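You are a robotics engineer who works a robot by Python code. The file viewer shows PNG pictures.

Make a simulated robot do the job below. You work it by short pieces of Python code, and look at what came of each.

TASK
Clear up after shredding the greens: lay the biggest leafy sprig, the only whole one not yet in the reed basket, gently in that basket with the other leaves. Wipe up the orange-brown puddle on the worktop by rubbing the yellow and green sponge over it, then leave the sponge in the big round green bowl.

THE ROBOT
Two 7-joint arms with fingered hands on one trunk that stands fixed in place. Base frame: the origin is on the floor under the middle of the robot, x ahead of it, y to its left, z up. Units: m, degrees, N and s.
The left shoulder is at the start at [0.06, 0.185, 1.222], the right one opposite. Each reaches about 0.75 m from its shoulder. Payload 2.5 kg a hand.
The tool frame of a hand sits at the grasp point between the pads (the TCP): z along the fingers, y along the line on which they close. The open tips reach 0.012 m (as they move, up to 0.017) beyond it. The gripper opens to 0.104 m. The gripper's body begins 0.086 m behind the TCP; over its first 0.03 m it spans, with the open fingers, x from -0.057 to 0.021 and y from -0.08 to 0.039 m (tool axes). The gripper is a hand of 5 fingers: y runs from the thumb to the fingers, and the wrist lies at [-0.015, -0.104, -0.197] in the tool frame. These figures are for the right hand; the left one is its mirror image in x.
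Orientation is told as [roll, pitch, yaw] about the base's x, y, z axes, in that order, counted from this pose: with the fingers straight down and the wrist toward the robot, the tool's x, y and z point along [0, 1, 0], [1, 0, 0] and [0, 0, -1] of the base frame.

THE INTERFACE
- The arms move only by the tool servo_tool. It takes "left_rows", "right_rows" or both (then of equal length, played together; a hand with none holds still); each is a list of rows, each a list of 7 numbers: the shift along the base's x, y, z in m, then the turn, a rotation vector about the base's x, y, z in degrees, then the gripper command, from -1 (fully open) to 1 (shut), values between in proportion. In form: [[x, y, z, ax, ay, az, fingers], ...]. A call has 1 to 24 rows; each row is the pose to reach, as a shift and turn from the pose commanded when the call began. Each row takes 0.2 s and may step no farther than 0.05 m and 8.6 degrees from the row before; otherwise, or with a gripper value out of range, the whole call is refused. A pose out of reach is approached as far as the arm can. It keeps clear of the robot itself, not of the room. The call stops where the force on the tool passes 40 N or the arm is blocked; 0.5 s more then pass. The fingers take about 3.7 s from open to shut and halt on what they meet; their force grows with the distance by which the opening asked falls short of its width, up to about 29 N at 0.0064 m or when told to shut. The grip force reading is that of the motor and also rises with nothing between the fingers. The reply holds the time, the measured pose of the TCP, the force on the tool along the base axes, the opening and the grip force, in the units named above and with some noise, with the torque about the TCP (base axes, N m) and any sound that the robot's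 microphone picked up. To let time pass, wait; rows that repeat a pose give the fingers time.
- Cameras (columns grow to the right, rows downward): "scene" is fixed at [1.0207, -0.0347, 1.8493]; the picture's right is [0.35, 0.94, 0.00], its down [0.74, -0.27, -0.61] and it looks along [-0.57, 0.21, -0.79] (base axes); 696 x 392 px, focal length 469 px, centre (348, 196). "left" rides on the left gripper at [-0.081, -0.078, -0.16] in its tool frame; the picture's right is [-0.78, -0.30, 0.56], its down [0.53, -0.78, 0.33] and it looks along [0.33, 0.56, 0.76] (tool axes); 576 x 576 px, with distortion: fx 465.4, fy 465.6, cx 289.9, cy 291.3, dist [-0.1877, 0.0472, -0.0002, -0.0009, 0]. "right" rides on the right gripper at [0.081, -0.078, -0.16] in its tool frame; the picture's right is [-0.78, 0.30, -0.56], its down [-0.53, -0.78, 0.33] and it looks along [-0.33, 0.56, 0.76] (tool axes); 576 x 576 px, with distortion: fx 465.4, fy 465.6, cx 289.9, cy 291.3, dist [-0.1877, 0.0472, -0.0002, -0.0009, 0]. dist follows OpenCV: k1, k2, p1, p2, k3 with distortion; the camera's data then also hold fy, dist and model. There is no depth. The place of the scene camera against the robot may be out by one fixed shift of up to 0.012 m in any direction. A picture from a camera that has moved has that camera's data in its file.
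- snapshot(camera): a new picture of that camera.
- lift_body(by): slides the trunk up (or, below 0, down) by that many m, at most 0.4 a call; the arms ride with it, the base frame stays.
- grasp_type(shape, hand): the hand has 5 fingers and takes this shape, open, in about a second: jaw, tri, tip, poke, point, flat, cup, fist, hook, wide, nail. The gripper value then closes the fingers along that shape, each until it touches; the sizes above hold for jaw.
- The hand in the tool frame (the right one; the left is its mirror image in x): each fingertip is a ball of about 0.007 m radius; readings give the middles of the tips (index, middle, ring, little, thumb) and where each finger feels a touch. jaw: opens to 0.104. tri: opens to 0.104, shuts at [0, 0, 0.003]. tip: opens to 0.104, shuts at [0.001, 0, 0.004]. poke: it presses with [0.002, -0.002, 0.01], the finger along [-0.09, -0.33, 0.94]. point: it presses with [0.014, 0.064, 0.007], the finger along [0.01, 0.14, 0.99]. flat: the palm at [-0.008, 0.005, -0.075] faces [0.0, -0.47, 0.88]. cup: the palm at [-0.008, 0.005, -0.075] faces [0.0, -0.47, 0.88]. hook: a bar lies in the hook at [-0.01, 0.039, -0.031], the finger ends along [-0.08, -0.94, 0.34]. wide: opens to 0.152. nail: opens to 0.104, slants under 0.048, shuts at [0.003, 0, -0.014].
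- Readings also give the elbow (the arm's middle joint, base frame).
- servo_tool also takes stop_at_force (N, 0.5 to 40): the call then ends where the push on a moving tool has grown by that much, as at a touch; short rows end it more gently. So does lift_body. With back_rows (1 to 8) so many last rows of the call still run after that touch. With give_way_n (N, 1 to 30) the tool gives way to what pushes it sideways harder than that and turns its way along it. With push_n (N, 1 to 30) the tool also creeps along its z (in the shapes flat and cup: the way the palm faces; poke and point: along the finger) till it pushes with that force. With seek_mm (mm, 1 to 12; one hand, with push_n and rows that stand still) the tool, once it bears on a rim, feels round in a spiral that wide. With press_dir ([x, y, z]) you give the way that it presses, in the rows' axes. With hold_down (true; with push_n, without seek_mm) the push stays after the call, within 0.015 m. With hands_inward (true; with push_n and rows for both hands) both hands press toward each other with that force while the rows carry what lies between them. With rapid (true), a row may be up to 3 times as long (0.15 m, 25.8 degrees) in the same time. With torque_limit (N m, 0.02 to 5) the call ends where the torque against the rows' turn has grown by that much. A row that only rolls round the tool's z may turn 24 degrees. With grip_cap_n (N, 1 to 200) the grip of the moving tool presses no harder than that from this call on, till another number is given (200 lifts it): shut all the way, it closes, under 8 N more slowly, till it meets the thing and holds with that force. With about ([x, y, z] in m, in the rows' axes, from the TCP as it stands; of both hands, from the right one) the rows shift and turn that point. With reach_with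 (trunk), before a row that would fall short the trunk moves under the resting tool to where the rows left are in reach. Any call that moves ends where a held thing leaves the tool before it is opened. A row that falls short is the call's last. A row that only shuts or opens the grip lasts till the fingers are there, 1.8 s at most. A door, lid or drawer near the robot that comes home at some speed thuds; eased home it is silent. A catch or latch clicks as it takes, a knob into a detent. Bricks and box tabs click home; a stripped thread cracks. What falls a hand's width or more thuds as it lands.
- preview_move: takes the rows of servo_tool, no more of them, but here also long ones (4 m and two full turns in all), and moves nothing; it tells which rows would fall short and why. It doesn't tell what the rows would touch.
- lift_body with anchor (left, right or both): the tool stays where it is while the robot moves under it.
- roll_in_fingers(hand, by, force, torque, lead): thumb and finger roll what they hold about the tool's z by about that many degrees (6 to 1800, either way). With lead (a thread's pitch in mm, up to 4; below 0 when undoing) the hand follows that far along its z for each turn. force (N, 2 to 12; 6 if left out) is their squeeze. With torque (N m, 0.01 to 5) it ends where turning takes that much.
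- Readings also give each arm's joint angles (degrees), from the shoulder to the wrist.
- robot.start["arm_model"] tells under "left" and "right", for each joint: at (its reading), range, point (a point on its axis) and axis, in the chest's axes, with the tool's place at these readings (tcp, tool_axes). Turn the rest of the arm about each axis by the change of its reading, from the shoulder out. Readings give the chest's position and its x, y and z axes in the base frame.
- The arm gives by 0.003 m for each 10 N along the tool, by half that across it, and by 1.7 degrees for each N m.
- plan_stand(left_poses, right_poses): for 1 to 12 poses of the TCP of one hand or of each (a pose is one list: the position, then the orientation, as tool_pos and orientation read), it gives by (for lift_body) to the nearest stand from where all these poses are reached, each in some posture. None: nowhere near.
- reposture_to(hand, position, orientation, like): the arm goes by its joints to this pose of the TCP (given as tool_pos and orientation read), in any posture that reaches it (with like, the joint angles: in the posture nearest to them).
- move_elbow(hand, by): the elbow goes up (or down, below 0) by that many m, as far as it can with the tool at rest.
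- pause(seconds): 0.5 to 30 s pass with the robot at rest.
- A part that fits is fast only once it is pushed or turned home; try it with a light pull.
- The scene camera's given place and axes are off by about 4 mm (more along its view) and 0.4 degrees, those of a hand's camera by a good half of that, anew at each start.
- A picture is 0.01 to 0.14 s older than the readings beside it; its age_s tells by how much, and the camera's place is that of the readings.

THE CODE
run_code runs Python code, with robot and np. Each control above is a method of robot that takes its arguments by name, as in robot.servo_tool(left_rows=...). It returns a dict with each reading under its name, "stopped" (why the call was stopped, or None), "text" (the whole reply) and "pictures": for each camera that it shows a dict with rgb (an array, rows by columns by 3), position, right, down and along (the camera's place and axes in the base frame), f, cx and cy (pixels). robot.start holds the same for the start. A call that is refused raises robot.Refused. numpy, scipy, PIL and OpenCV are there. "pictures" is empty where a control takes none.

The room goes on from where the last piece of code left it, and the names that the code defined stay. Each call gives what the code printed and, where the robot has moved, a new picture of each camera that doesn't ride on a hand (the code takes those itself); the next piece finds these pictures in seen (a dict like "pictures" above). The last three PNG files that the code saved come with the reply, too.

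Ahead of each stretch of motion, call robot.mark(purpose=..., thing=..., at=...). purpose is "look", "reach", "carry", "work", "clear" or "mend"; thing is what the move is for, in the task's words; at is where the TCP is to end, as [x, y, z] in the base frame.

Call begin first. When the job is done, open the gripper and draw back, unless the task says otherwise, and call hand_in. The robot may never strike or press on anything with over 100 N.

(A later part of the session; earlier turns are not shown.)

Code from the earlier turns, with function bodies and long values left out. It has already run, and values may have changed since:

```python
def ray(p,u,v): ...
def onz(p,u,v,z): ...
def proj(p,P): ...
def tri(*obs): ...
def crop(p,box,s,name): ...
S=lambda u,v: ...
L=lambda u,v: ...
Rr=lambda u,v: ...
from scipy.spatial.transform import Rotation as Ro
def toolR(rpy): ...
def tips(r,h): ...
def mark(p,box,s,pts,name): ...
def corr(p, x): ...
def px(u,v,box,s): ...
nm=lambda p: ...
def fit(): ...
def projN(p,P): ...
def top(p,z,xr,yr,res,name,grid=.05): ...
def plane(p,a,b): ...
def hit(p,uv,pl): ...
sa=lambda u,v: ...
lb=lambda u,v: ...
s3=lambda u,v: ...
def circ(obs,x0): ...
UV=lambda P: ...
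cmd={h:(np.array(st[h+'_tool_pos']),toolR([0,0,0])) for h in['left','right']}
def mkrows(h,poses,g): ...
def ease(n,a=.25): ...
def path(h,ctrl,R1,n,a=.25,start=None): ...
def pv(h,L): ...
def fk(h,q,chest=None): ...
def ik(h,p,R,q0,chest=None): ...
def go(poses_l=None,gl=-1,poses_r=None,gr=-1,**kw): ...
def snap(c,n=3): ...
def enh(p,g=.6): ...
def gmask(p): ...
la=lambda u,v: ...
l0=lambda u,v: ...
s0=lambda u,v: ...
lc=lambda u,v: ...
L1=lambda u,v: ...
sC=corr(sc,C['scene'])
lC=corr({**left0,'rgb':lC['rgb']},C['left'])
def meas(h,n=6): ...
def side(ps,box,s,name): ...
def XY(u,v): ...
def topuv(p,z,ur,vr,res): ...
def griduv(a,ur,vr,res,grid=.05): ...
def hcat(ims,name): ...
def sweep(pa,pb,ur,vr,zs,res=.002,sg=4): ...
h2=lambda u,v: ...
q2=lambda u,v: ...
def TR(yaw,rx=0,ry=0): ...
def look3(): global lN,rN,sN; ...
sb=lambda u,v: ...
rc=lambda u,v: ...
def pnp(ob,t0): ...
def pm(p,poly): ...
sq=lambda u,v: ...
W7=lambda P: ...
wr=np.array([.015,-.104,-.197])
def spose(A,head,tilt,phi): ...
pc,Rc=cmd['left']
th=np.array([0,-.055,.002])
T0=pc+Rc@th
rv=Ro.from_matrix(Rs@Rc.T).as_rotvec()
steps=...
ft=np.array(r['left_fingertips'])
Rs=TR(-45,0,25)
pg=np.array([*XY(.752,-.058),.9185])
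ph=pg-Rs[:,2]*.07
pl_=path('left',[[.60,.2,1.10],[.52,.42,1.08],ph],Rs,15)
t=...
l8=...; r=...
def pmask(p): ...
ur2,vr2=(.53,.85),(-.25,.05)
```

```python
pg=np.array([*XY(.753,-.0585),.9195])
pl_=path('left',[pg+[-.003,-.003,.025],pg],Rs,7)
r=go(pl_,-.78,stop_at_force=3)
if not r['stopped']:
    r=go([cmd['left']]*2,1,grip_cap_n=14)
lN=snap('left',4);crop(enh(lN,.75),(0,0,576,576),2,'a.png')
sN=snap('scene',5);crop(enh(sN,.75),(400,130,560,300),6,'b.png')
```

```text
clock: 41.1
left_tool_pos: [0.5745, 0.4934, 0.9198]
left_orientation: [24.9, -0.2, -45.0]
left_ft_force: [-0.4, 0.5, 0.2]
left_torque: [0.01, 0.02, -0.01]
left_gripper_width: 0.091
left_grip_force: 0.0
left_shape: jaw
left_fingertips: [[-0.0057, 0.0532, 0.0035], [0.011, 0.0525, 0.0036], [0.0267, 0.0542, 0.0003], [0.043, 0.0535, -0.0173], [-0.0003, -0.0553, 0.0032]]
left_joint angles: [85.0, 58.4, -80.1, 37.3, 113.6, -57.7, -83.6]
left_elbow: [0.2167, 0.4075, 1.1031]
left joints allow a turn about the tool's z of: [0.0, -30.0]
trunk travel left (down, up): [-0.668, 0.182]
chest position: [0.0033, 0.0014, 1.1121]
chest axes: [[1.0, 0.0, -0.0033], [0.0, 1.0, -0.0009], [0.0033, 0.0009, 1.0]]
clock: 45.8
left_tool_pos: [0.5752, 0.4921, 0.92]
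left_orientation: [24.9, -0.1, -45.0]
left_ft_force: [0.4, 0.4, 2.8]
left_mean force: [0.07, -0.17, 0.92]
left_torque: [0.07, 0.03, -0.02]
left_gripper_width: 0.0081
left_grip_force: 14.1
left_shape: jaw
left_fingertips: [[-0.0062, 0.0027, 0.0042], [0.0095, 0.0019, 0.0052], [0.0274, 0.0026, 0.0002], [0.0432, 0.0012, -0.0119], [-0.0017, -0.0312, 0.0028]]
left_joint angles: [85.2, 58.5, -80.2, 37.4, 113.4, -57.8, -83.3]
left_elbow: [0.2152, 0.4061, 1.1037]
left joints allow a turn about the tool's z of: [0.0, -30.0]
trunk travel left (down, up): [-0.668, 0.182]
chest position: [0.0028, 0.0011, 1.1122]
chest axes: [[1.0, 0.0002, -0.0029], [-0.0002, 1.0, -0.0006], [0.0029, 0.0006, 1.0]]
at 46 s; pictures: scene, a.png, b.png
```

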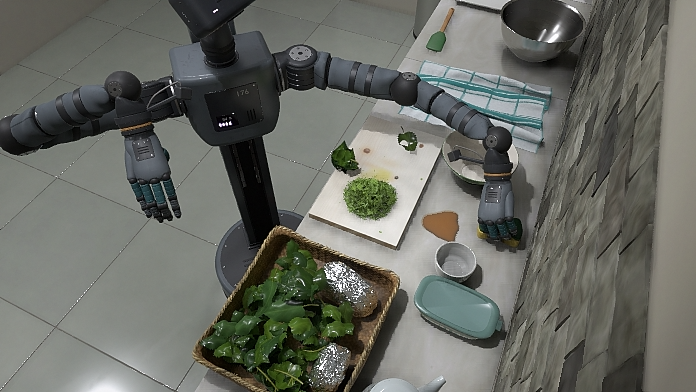

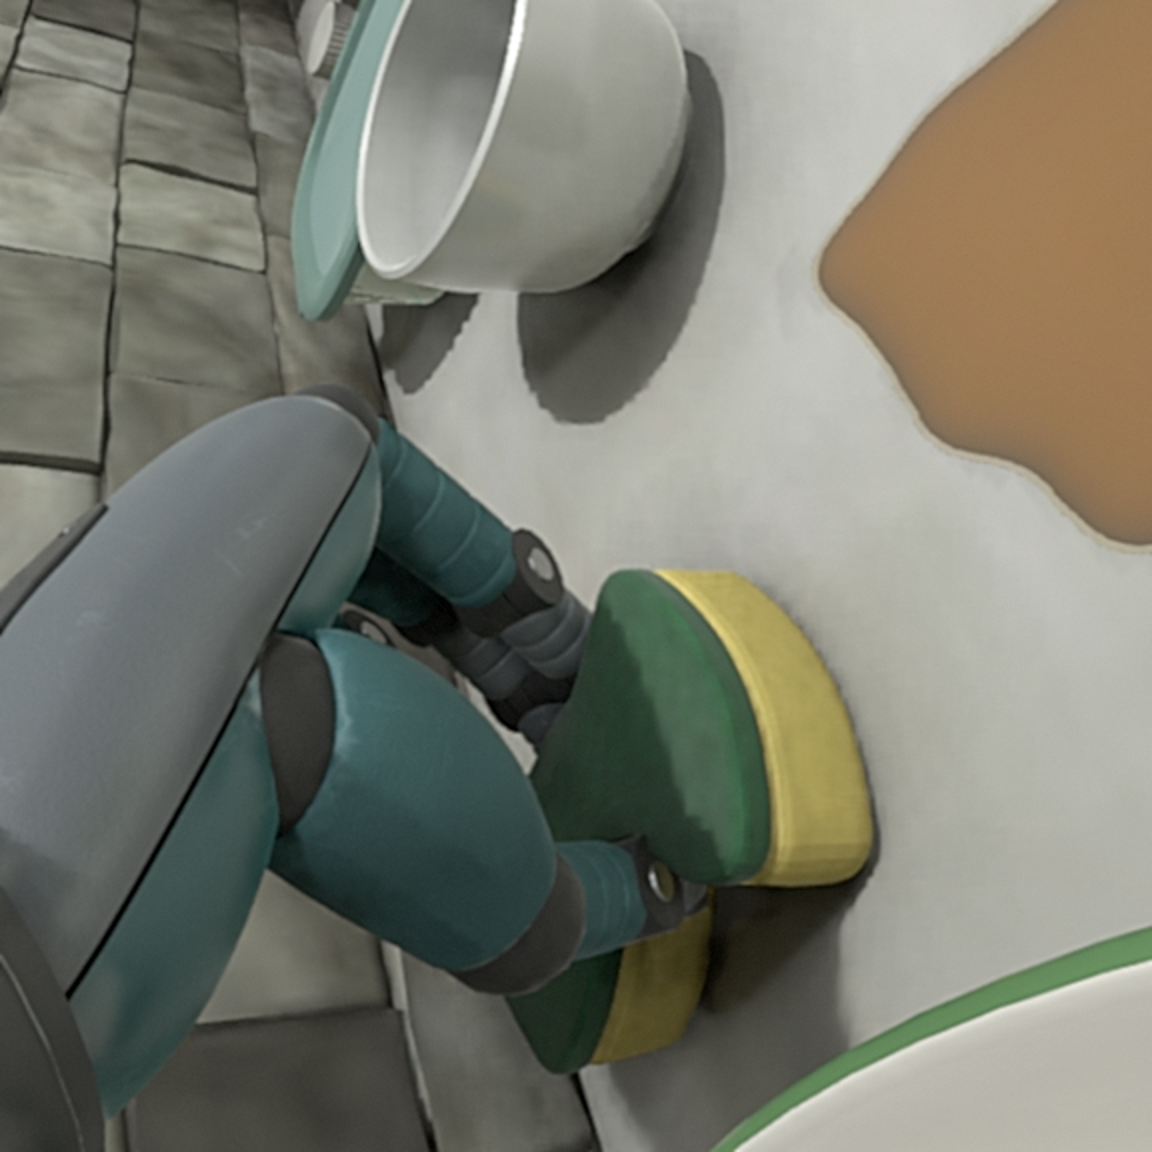

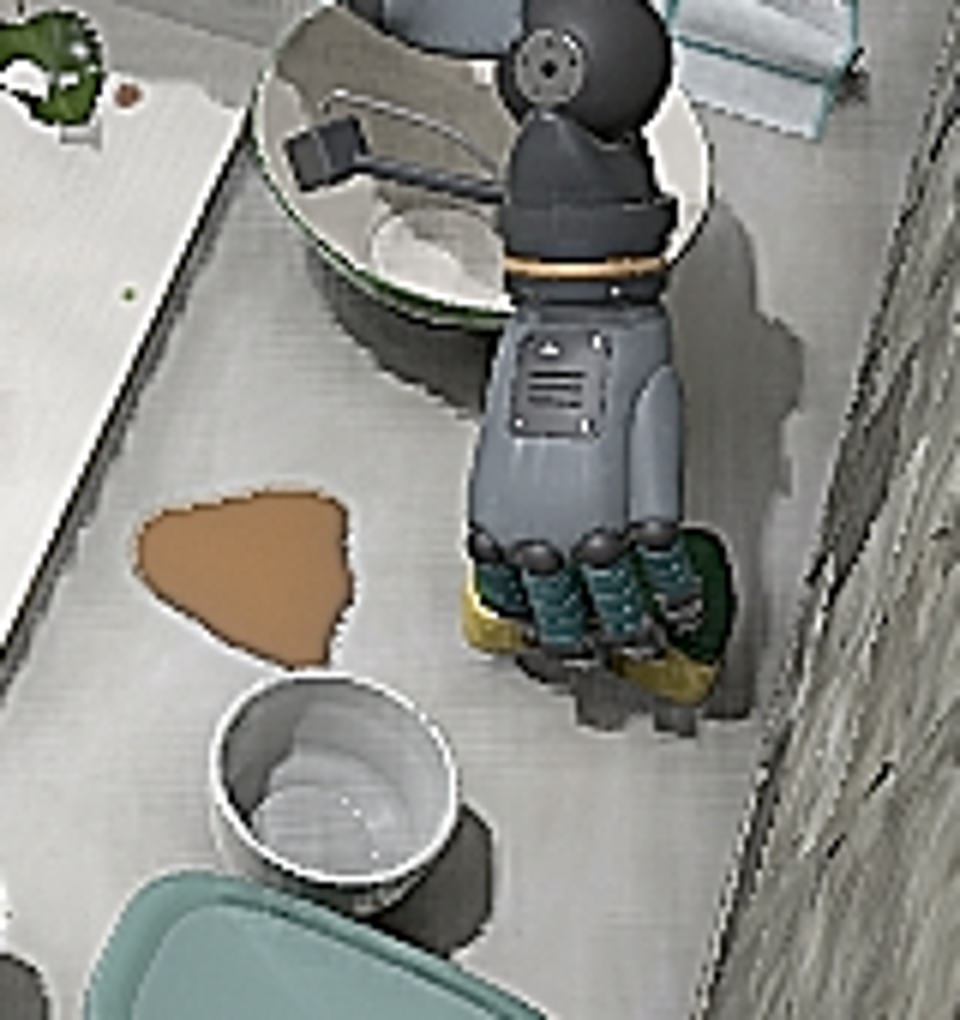

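```python
cmd['left']=(np.array([.5747,.4924,.9198]),Rs)
pw=np.array([*XY(.622,-.062),.934])
robot.mark(purpose='carry',thing='the yellow and green sponge',at=[float(pw[0]),float(pw[1]),.92])
pl_=path('left',[[.5747,.4924,.945],[*XY(.66,-.064),.945],pw],Rs,9)
r=go(pl_,1,grip_cap_n=7)
def look2():
    global lN,sN
    lN=snap('left',4);crop(enh(lN,.75),(0,0,576,576),2,'a.png')
    sN=snap('scene',5);crop(enh(sN,.75),(380,130,540,300),6,'b.png')
look2()
```

```text
clock: 48.1
left_tool_pos: [0.4829, 0.3949, 0.934]
left_orientation: [24.9, -0.2, -45.0]
left_ft_force: [0.4, 0.4, -0.2]
left_torque: [0.0, -0.01, 0.03]
left_gripper_width: 0.0047
left_grip_force: 6.8
left_shape: jaw
left_fingertips: [[-0.0053, 0.0041, 0.0039], [0.0104, 0.0021, 0.0051], [0.0274, 0.0026, 0.0002], [0.0432, 0.0012, -0.0119], [-0.0023, -0.0347, 0.0047]]
left_joint angles: [85.6, 85.1, -83.7, 97.0, 93.5, -48.3, -43.1]
left_elbow: [0.1019, 0.4515, 1.1092]
left joints allow a turn about the tool's z of: [150.0, -180.0]
trunk travel left (down, up): [-0.668, 0.182]
chest position: [0.0029, 0.0003, 1.1121]
chest axes: [[1.0, 0.0, -0.0026], [0.0, 1.0, -0.0008], [0.0026, 0.0008, 1.0]]
at 48 s; pictures: scene, a.png, b.png
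```

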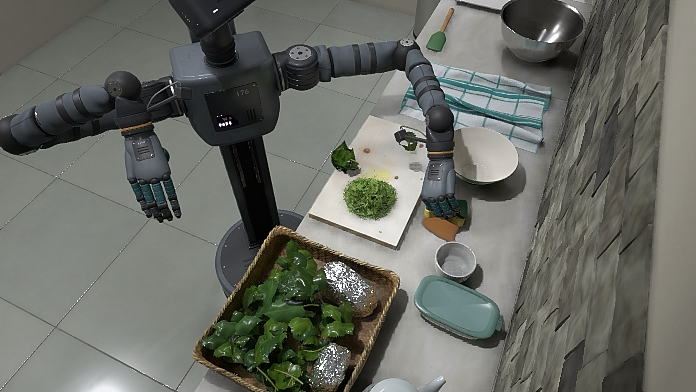

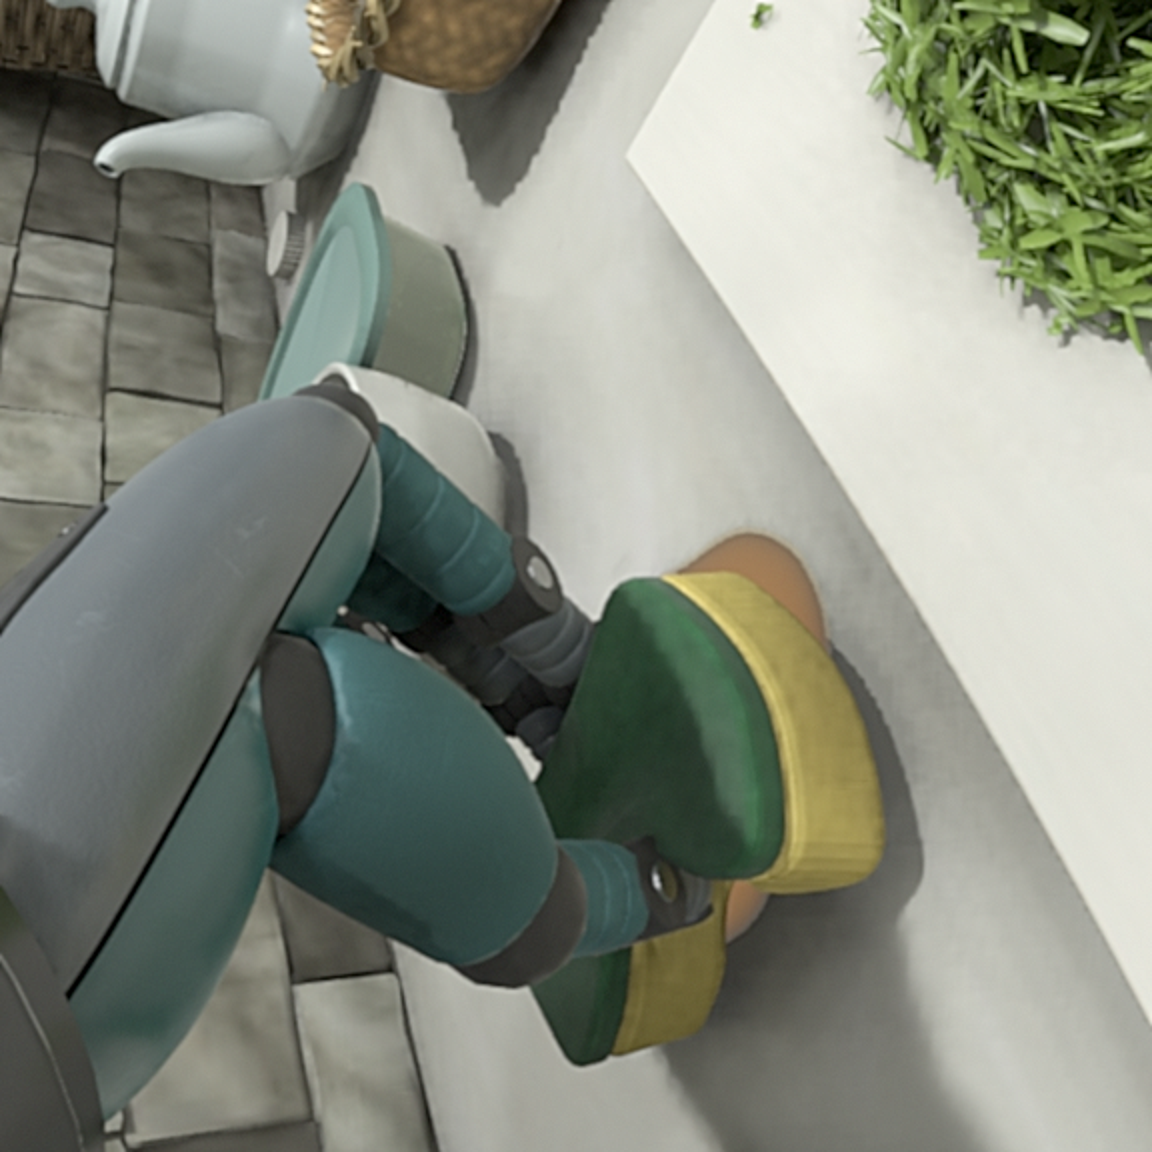

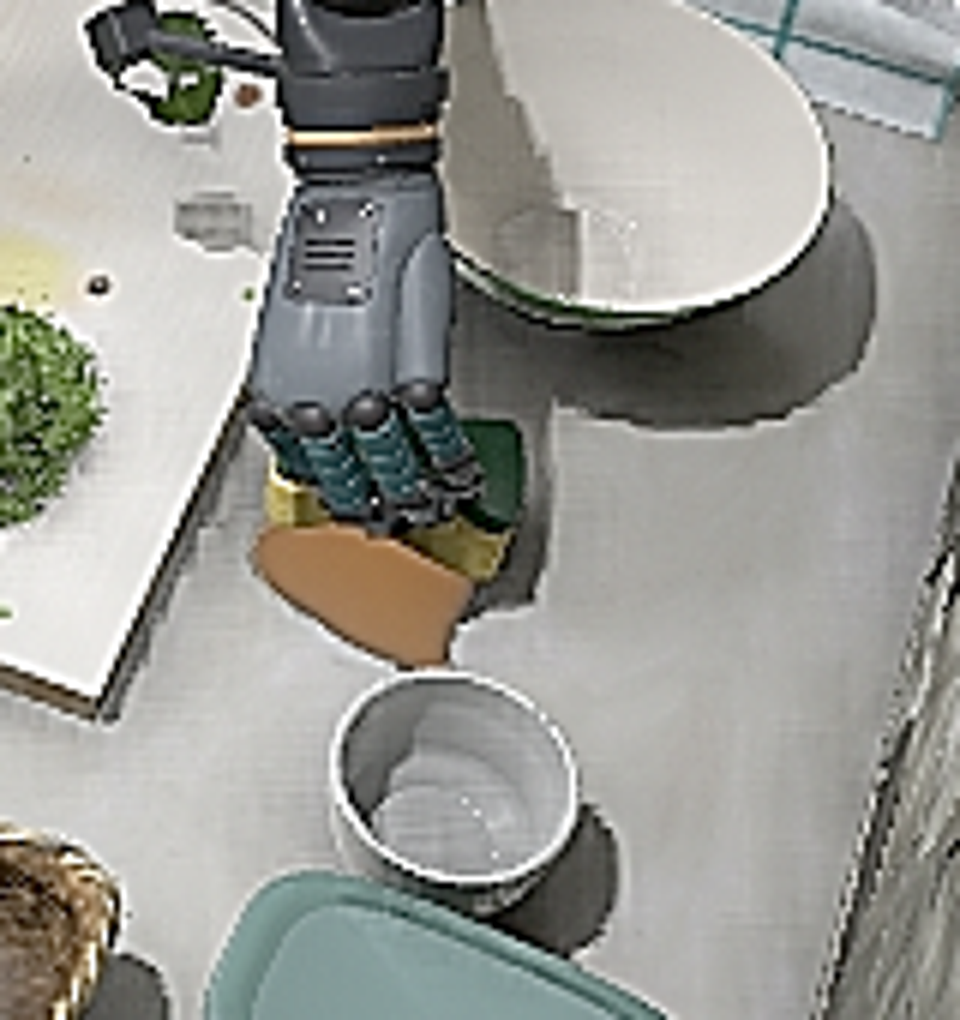

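```python
tc=UV(np.array(r['left_tool_pos']))
print('top',[(UV(onz(lN,*h2(*a),.946))-tc).round(3) for a in [(630,580),(670,580),(755,690),(785,800),(760,875),(590,1063)]])
print('bottom',[(UV(onz(lN,*h2(*a),.917))-tc).round(3) for a in [(735,573),(840,670),(884,830),(860,885),(690,1035)]])
print('scene',[(UV(onz(sN,*px(*a,(380,130),6),z))-tc).round(3) for a,z in [((520,425),.946),((515,528),.946),((490,580),.916),((275,522),.916)]])
robot.mark(purpose='work',thing='the orange-brown puddle',at=[*map(float,XY(.62,-.055)),.919])
pl_=path('left',[[*XY(.62,-.056),.915]],Rs,7,a=.1)
r=go(pl_,1,stop_at_force=3)
look2()
```

```text
top [array([-0.036, -0.007]), array([-0.044, -0.   ]), array([-0.051,  0.026]), array([-0.047,  0.043]), array([-0.037,  0.05 ]), array([0.022, 0.061])]
bottom [array([-0.035, -0.013]), array([-0.046,  0.018]), array([-0.039,  0.046]), array([-0.029,  0.052]), array([0.028, 0.059])]
scene [array([0.043, 0.05 ]), array([0.055, 0.001]), array([ 0.053, -0.005]), array([-0.034, -0.014])]
clock: 49.9
left_tool_pos: [0.4793, 0.3951, 0.9225]
left_orientation: [24.9, -0.2, -45.0]
left_ft_force: [0.8, -0.1, 0.6]
left_torque: [0.04, -0.01, 0.0]
left_gripper_width: 0.0051
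left_grip_force: 7.4
left_shape: jaw
left_fingertips: [[-0.0053, 0.0041, 0.0039], [0.0104, 0.0021, 0.0051], [0.0274, 0.0026, 0.0002], [0.0432, 0.0012, -0.0119], [-0.0022, -0.033, 0.0042]]
left_joint angles: [84.1, 85.7, -84.2, 97.7, 93.2, -46.3, -43.2]
left_elbow: [0.096, 0.4526, 1.1092]
left joints allow a turn about the tool's z of: [150.0, -180.0]
trunk travel left (down, up): [-0.668, 0.182]
chest position: [0.0028, 0.0001, 1.1121]
chest axes: [[1.0, 0.0, -0.0025], [0.0, 1.0, -0.0006], [0.0025, 0.0006, 1.0]]
stopped in row 6 (left hand): the force on the tool changed by as much as was asked; the commanded pose now lies on the row's line, as far along as the tool got
at 50 s; pictures: scene, a.png, b.png
```

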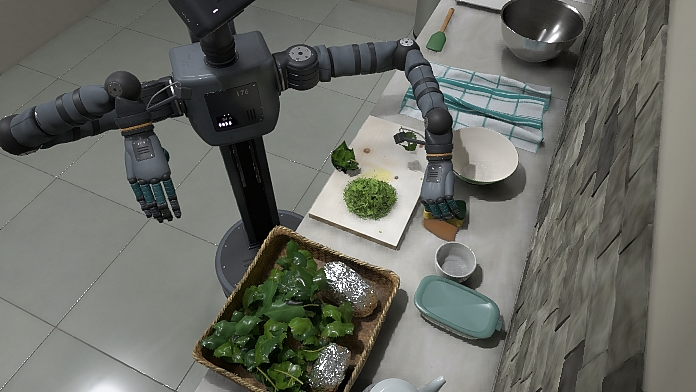

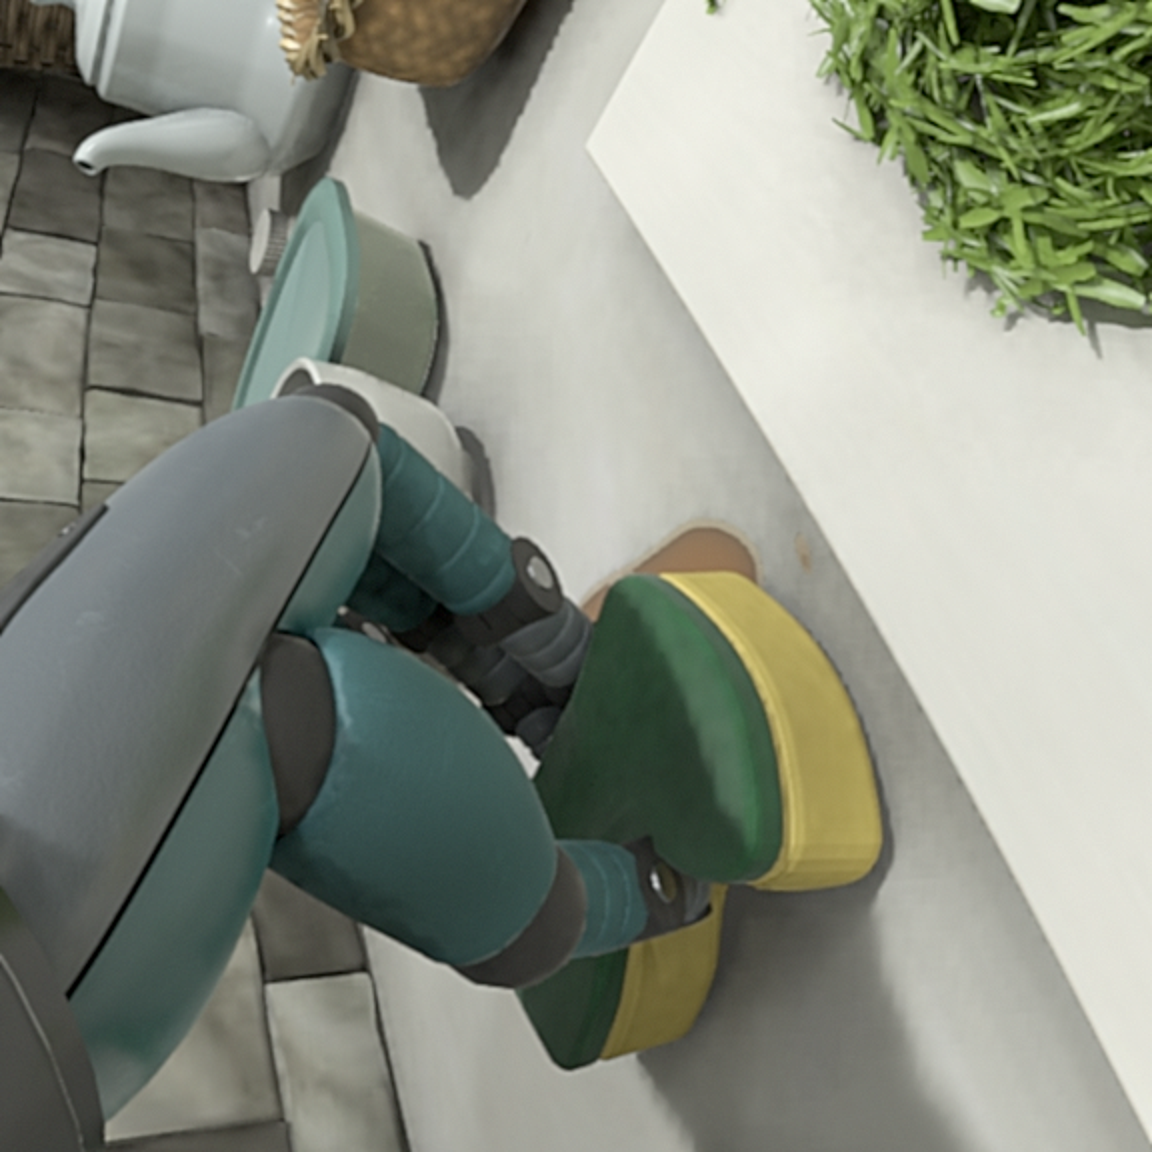

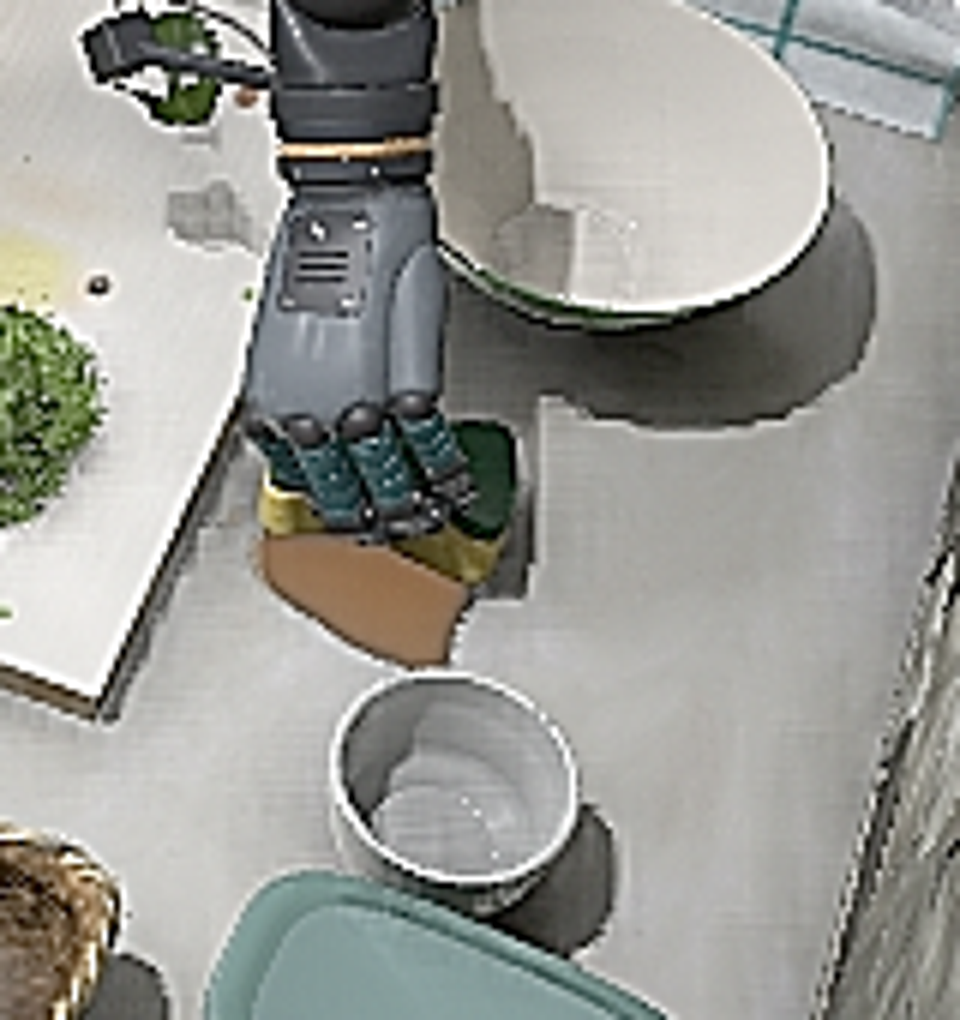

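```python
print('drop',UV(onz(lN,*h2(803,550),.903)),'board',UV(onz(lN,*h2(830,535),.922)),UV(np.array(r['left_tool_pos'])))
z0=.9225;cmd['left']=(np.array([*XY(.6195,-.0588),z0]),Rs)
uv=[(.621,-.063),(.622,-.07),(.622,-.078),(.622,-.086),(.621,-.094),(.619,-.102),(.616,-.109),(.612,-.112),(.609,-.108),(.608,-.097),(.608,-.083),(.609,-.069),(.614,-.058),(.622,-.054),
    (.629,-.059),(.631,-.07),(.629,-.084),(.624,-.098),(.617,-.109),(.611,-.111),(.608,-.102),(.608,-.087),(.61,-.07),(.616,-.057)]
pl_=[(np.array([*XY(*a),z0]),Rs) for a in uv]
r=go(pl_,1,push_n=4,press_dir=[0,0,-1])
look2()
```

```text
drop [ 0.57194323 -0.07036147] board [ 0.55366043 -0.05540208] [ 0.61829417 -0.05953839]
clock: 55.2
left_tool_pos: [0.4782, 0.3926, 0.9193]
left_orientation: [25.1, -0.2, -45.2]
left_ft_force: [1.2, -1.3, 3.3]
left_torque: [0.06, 0.02, -0.03]
left_gripper_width: 0.0062
left_grip_force: 7.1
left_shape: jaw
left_fingertips: [[-0.0058, 0.0027, 0.0035], [0.0104, 0.0021, 0.0051], [0.0274, 0.0026, 0.0002], [0.0432, 0.0012, -0.0119], [-0.0011, -0.0335, 0.0044]]
left_joint angles: [80.2, 86.3, -81.2, 98.8, 92.6, -45.2, -42.6]
left_elbow: [0.0974, 0.4527, 1.109]
left joints allow a turn about the tool's z of: [150.0, -180.0]
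trunk travel left (down, up): [-0.668, 0.182]
chest position: [0.0039, 0.0007, 1.1127]
chest axes: [[1.0, -0.0001, -0.0024], [0.0001, 1.0, -0.0001], [0.0024, 0.0001, 1.0]]
at 55 s; pictures: scene, a.png, b.png
```

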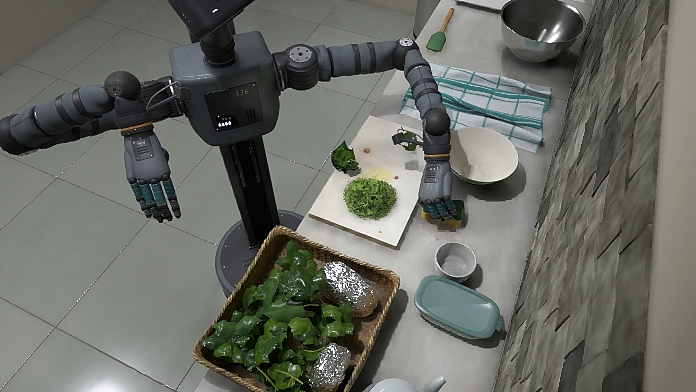

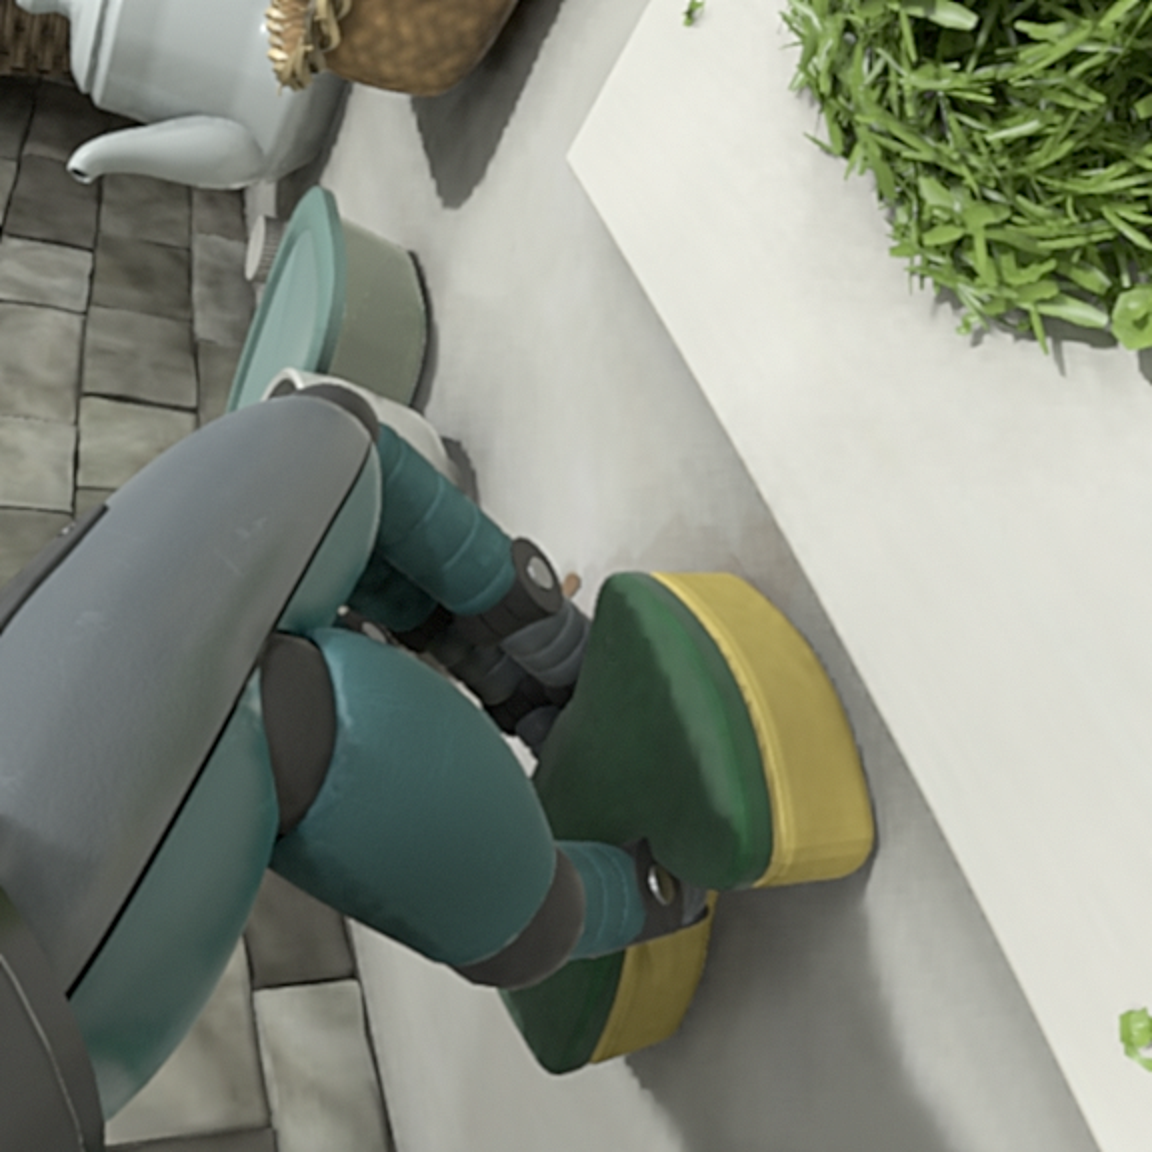

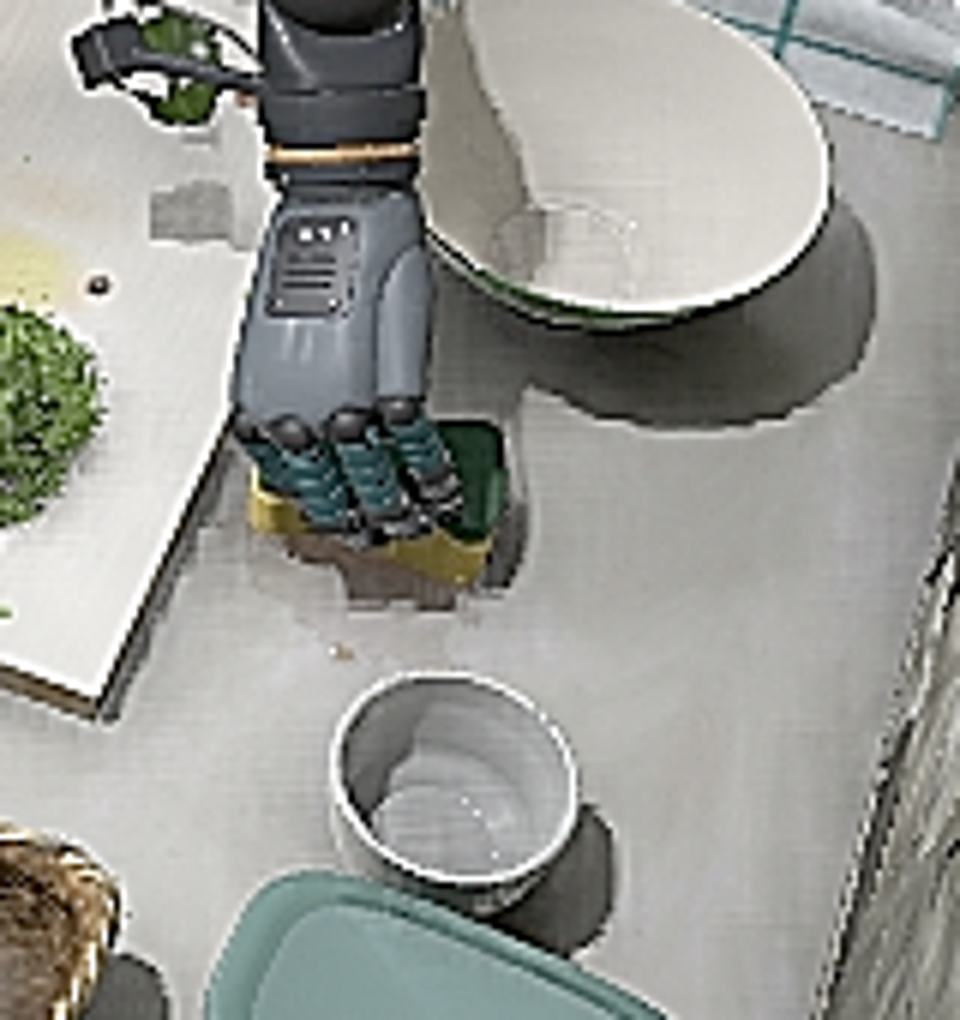

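```python
def boost(p,k=5):
    a=p['rgb'].astype('f4');g=a.mean(-1,keepdims=True);return {**p,'rgb':np.clip(g+(a-g)*k,0,255).astype(np.uint8)}
sN=snap('scene',12);lN=snap('left',8)
ur3,vr3=(.53,.73),(-.2,.04)
hcat([griduv(topuv(boost(p),.902,ur3,vr3,.0004),ur3,vr3,.0004,.02) for p in(sC,sN,lN)],'a.png')
print(UV(onz(sN,*px(340,652,(380,130),6),.902)),UV(onz(lN,*h2(570,585),.903)))
```

```text
[ 0.62861181 -0.11536214] [ 0.62995436 -0.11265681]
at 55 s; pictures: a.png
```

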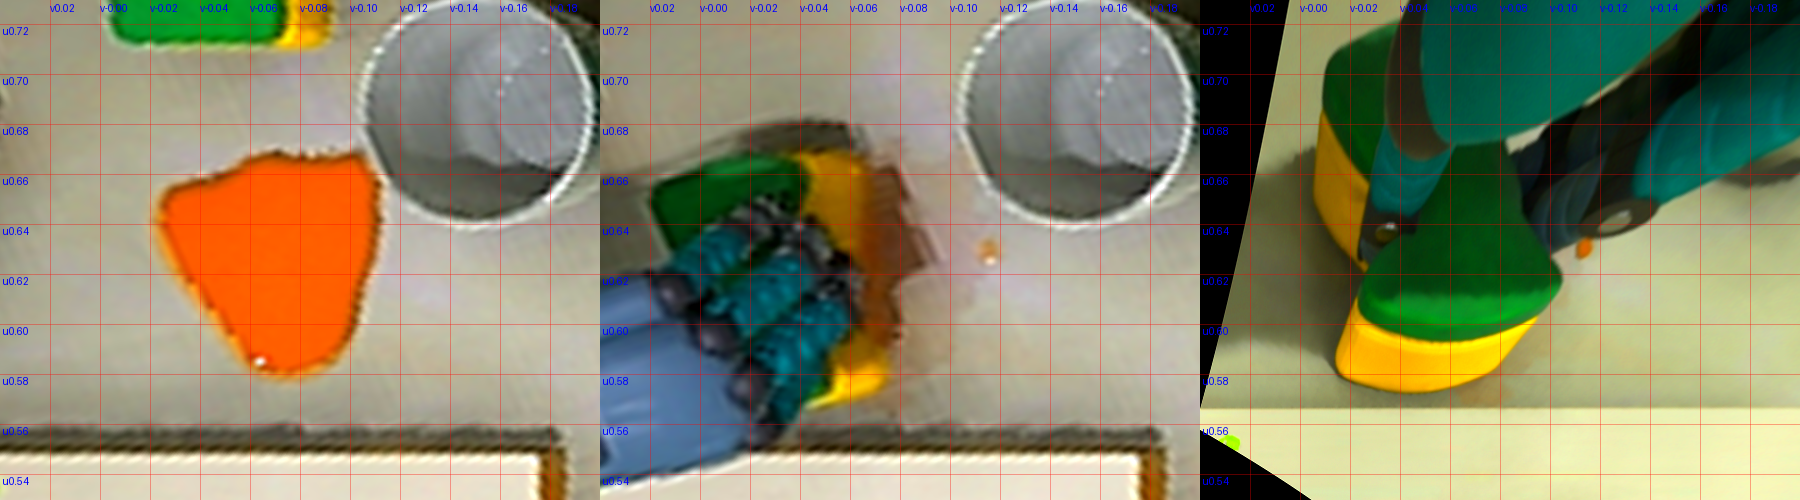

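```python
z0=.9193;cmd['left']=(np.array([*XY(.616,-.057),z0]),Rs)
uv=[(.623,-.055),(.628,-.064),(.626,-.081),(.62,-.099),(.612,-.115),(.606,-.126),(.603,-.128),(.603,-.118),(.604,-.10),(.604,-.08),(.605,-.062),(.611,-.05),
    (.621,-.05),(.627,-.062),(.626,-.08),(.621,-.098),(.613,-.114),(.606,-.125),(.603,-.122),(.604,-.108),(.606,-.091),(.609,-.074),(.613,-.06),(.616,-.052)]
pl_=[(np.array([*XY(*a),z0]),Rs) for a in uv]
robot.mark(purpose='work',thing='the orange-brown puddle',at=[float(a) for a in pl_[-1][0]])
r=go(pl_,1,push_n=4.5,press_dir=[0,0,-1])
sP=sN;look2();sN=snap('scene',12)
hcat([griduv(topuv(boost(p),.902,ur3,vr3,.0004),ur3,vr3,.0004,.02) for p in(sP,sN,lN)],'c.png')
```

```text
clock: 60.4
left_tool_pos: [0.4734, 0.3965, 0.9196]
left_orientation: [25.1, -0.2, -45.3]
left_ft_force: [1.6, -1.3, 3.9]
left_torque: [0.1, 0.03, 0.01]
left_gripper_width: 0.0064
left_grip_force: 6.9
left_shape: jaw
left_fingertips: [[-0.0058, 0.0027, 0.0035], [0.0104, 0.0021, 0.0051], [0.0274, 0.0026, 0.0002], [0.0432, 0.0012, -0.0119], [-0.0002, -0.0344, 0.0039]]
left_joint angles: [75.7, 87.1, -76.8, 98.9, 93.2, -45.2, -43.7]
left_elbow: [0.0915, 0.456, 1.1086]
left joints allow a turn about the tool's z of: [150.0, -180.0]
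trunk travel left (down, up): [-0.668, 0.182]
chest position: [0.0038, 0.0008, 1.1127]
chest axes: [[1.0, 0.0, -0.0022], [0.0, 1.0, -0.0001], [0.0022, 0.0001, 1.0]]
at 60 s; pictures: scene, a.png, b.png, c.png
```

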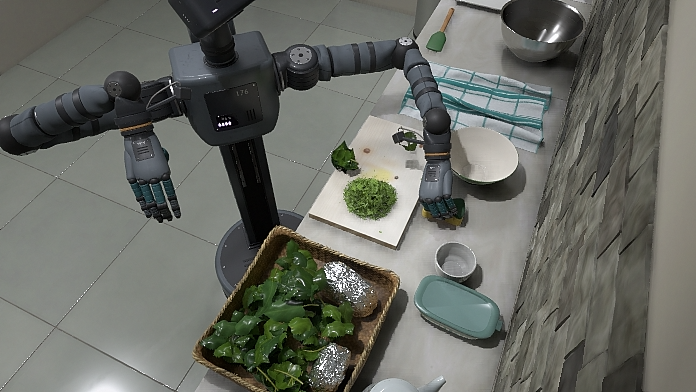

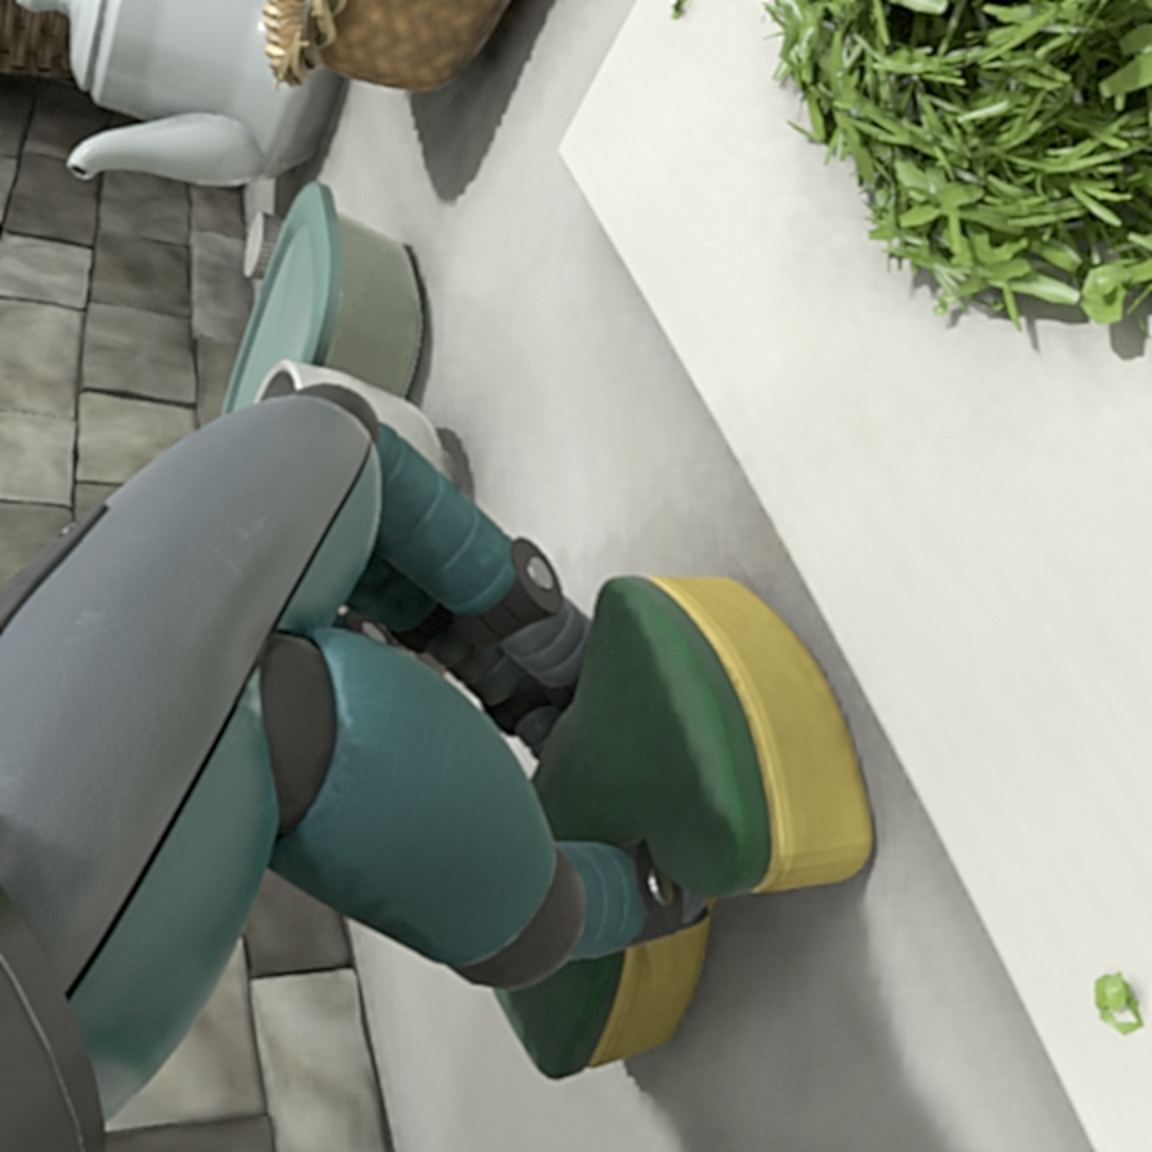

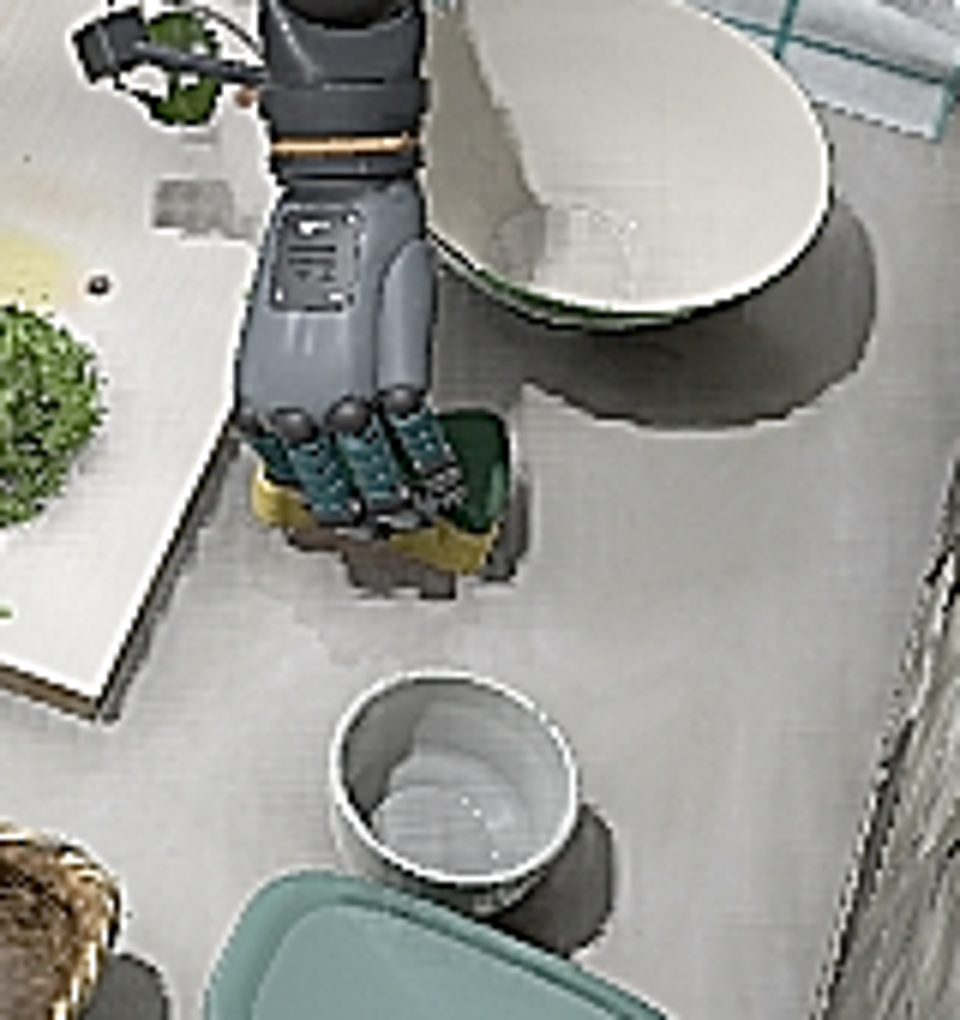

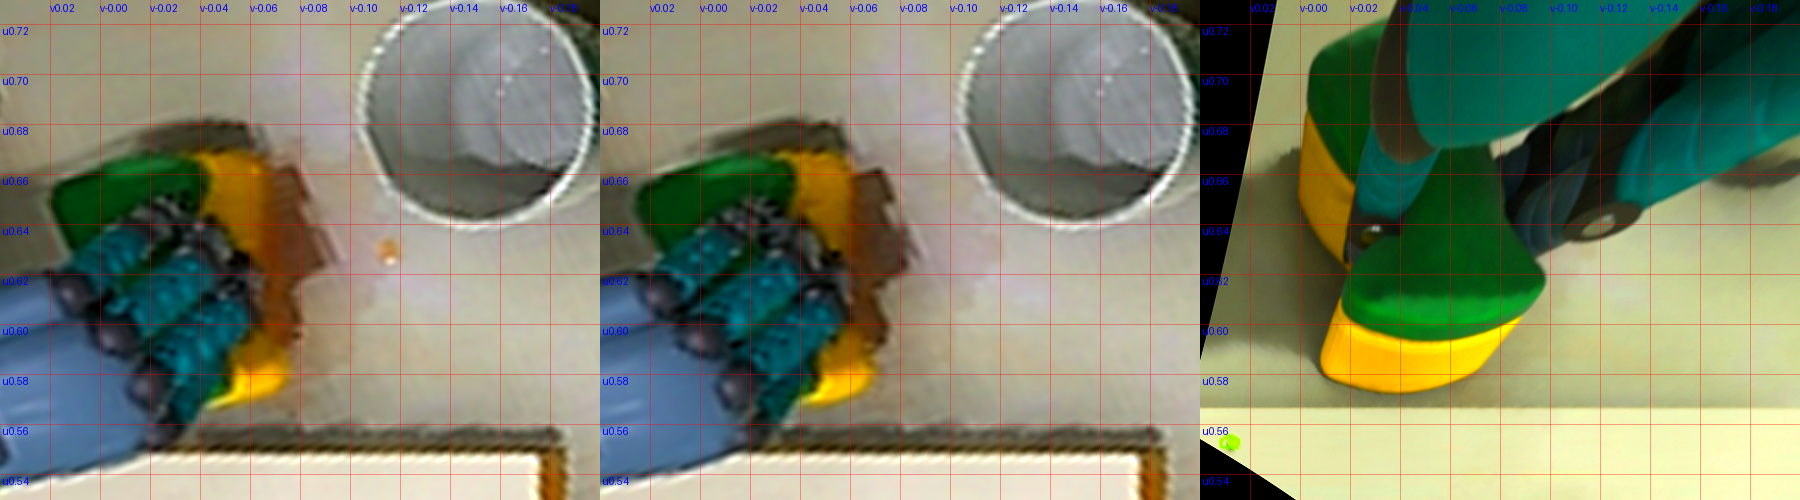

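```python
cmd['left']=(np.array([*XY(.616,-.053),.9188]),Rs)
robot.mark(purpose='carry',thing='the yellow and green sponge',at=[*map(float,XY(.649,.097)),.945])
pl_=path('left',[[*XY(.616,-.058),1.0],[*XY(.622,-.04),1.03]],Rs,7)
r=go(pl_,1)
sP=sN;look2();sN=snap('scene',12)
hcat([griduv(topuv(boost(p),.902,ur3,vr3,.0004),ur3,vr3,.0004,.02) for p in(sC,sN,lN)],'c.png')
```

```text
clock: 62.9
left_tool_pos: [0.4682, 0.4139, 1.0275]
left_orientation: [25.0, 0.0, -45.0]
left_ft_force: [0.0, 0.0, -0.4]
left_torque: [-0.03, 0.0, 0.03]
left_gripper_width: 0.0064
left_grip_force: 7.1
left_shape: jaw
left_fingertips: [[-0.0058, 0.0027, 0.0035], [0.0104, 0.0021, 0.0051], [0.0274, 0.0026, 0.0002], [0.0432, 0.0012, -0.0119], [-0.0013, -0.0337, 0.004]]
left_joint angles: [86.5, 84.4, -64.6, 92.7, 96.2, -68.4, -45.2]
left_elbow: [0.1065, 0.4513, 1.1153]
left joints allow a turn about the tool's z of: [130.0, -120.0]
trunk travel left (down, up): [-0.668, 0.182]
chest position: [0.0028, 0.0011, 1.1136]
chest axes: [[1.0, 0.0, -0.0026], [0.0, 1.0, -0.0009], [0.0026, 0.0009, 1.0]]
at 63 s; pictures: scene, a.png, b.png, c.png
```

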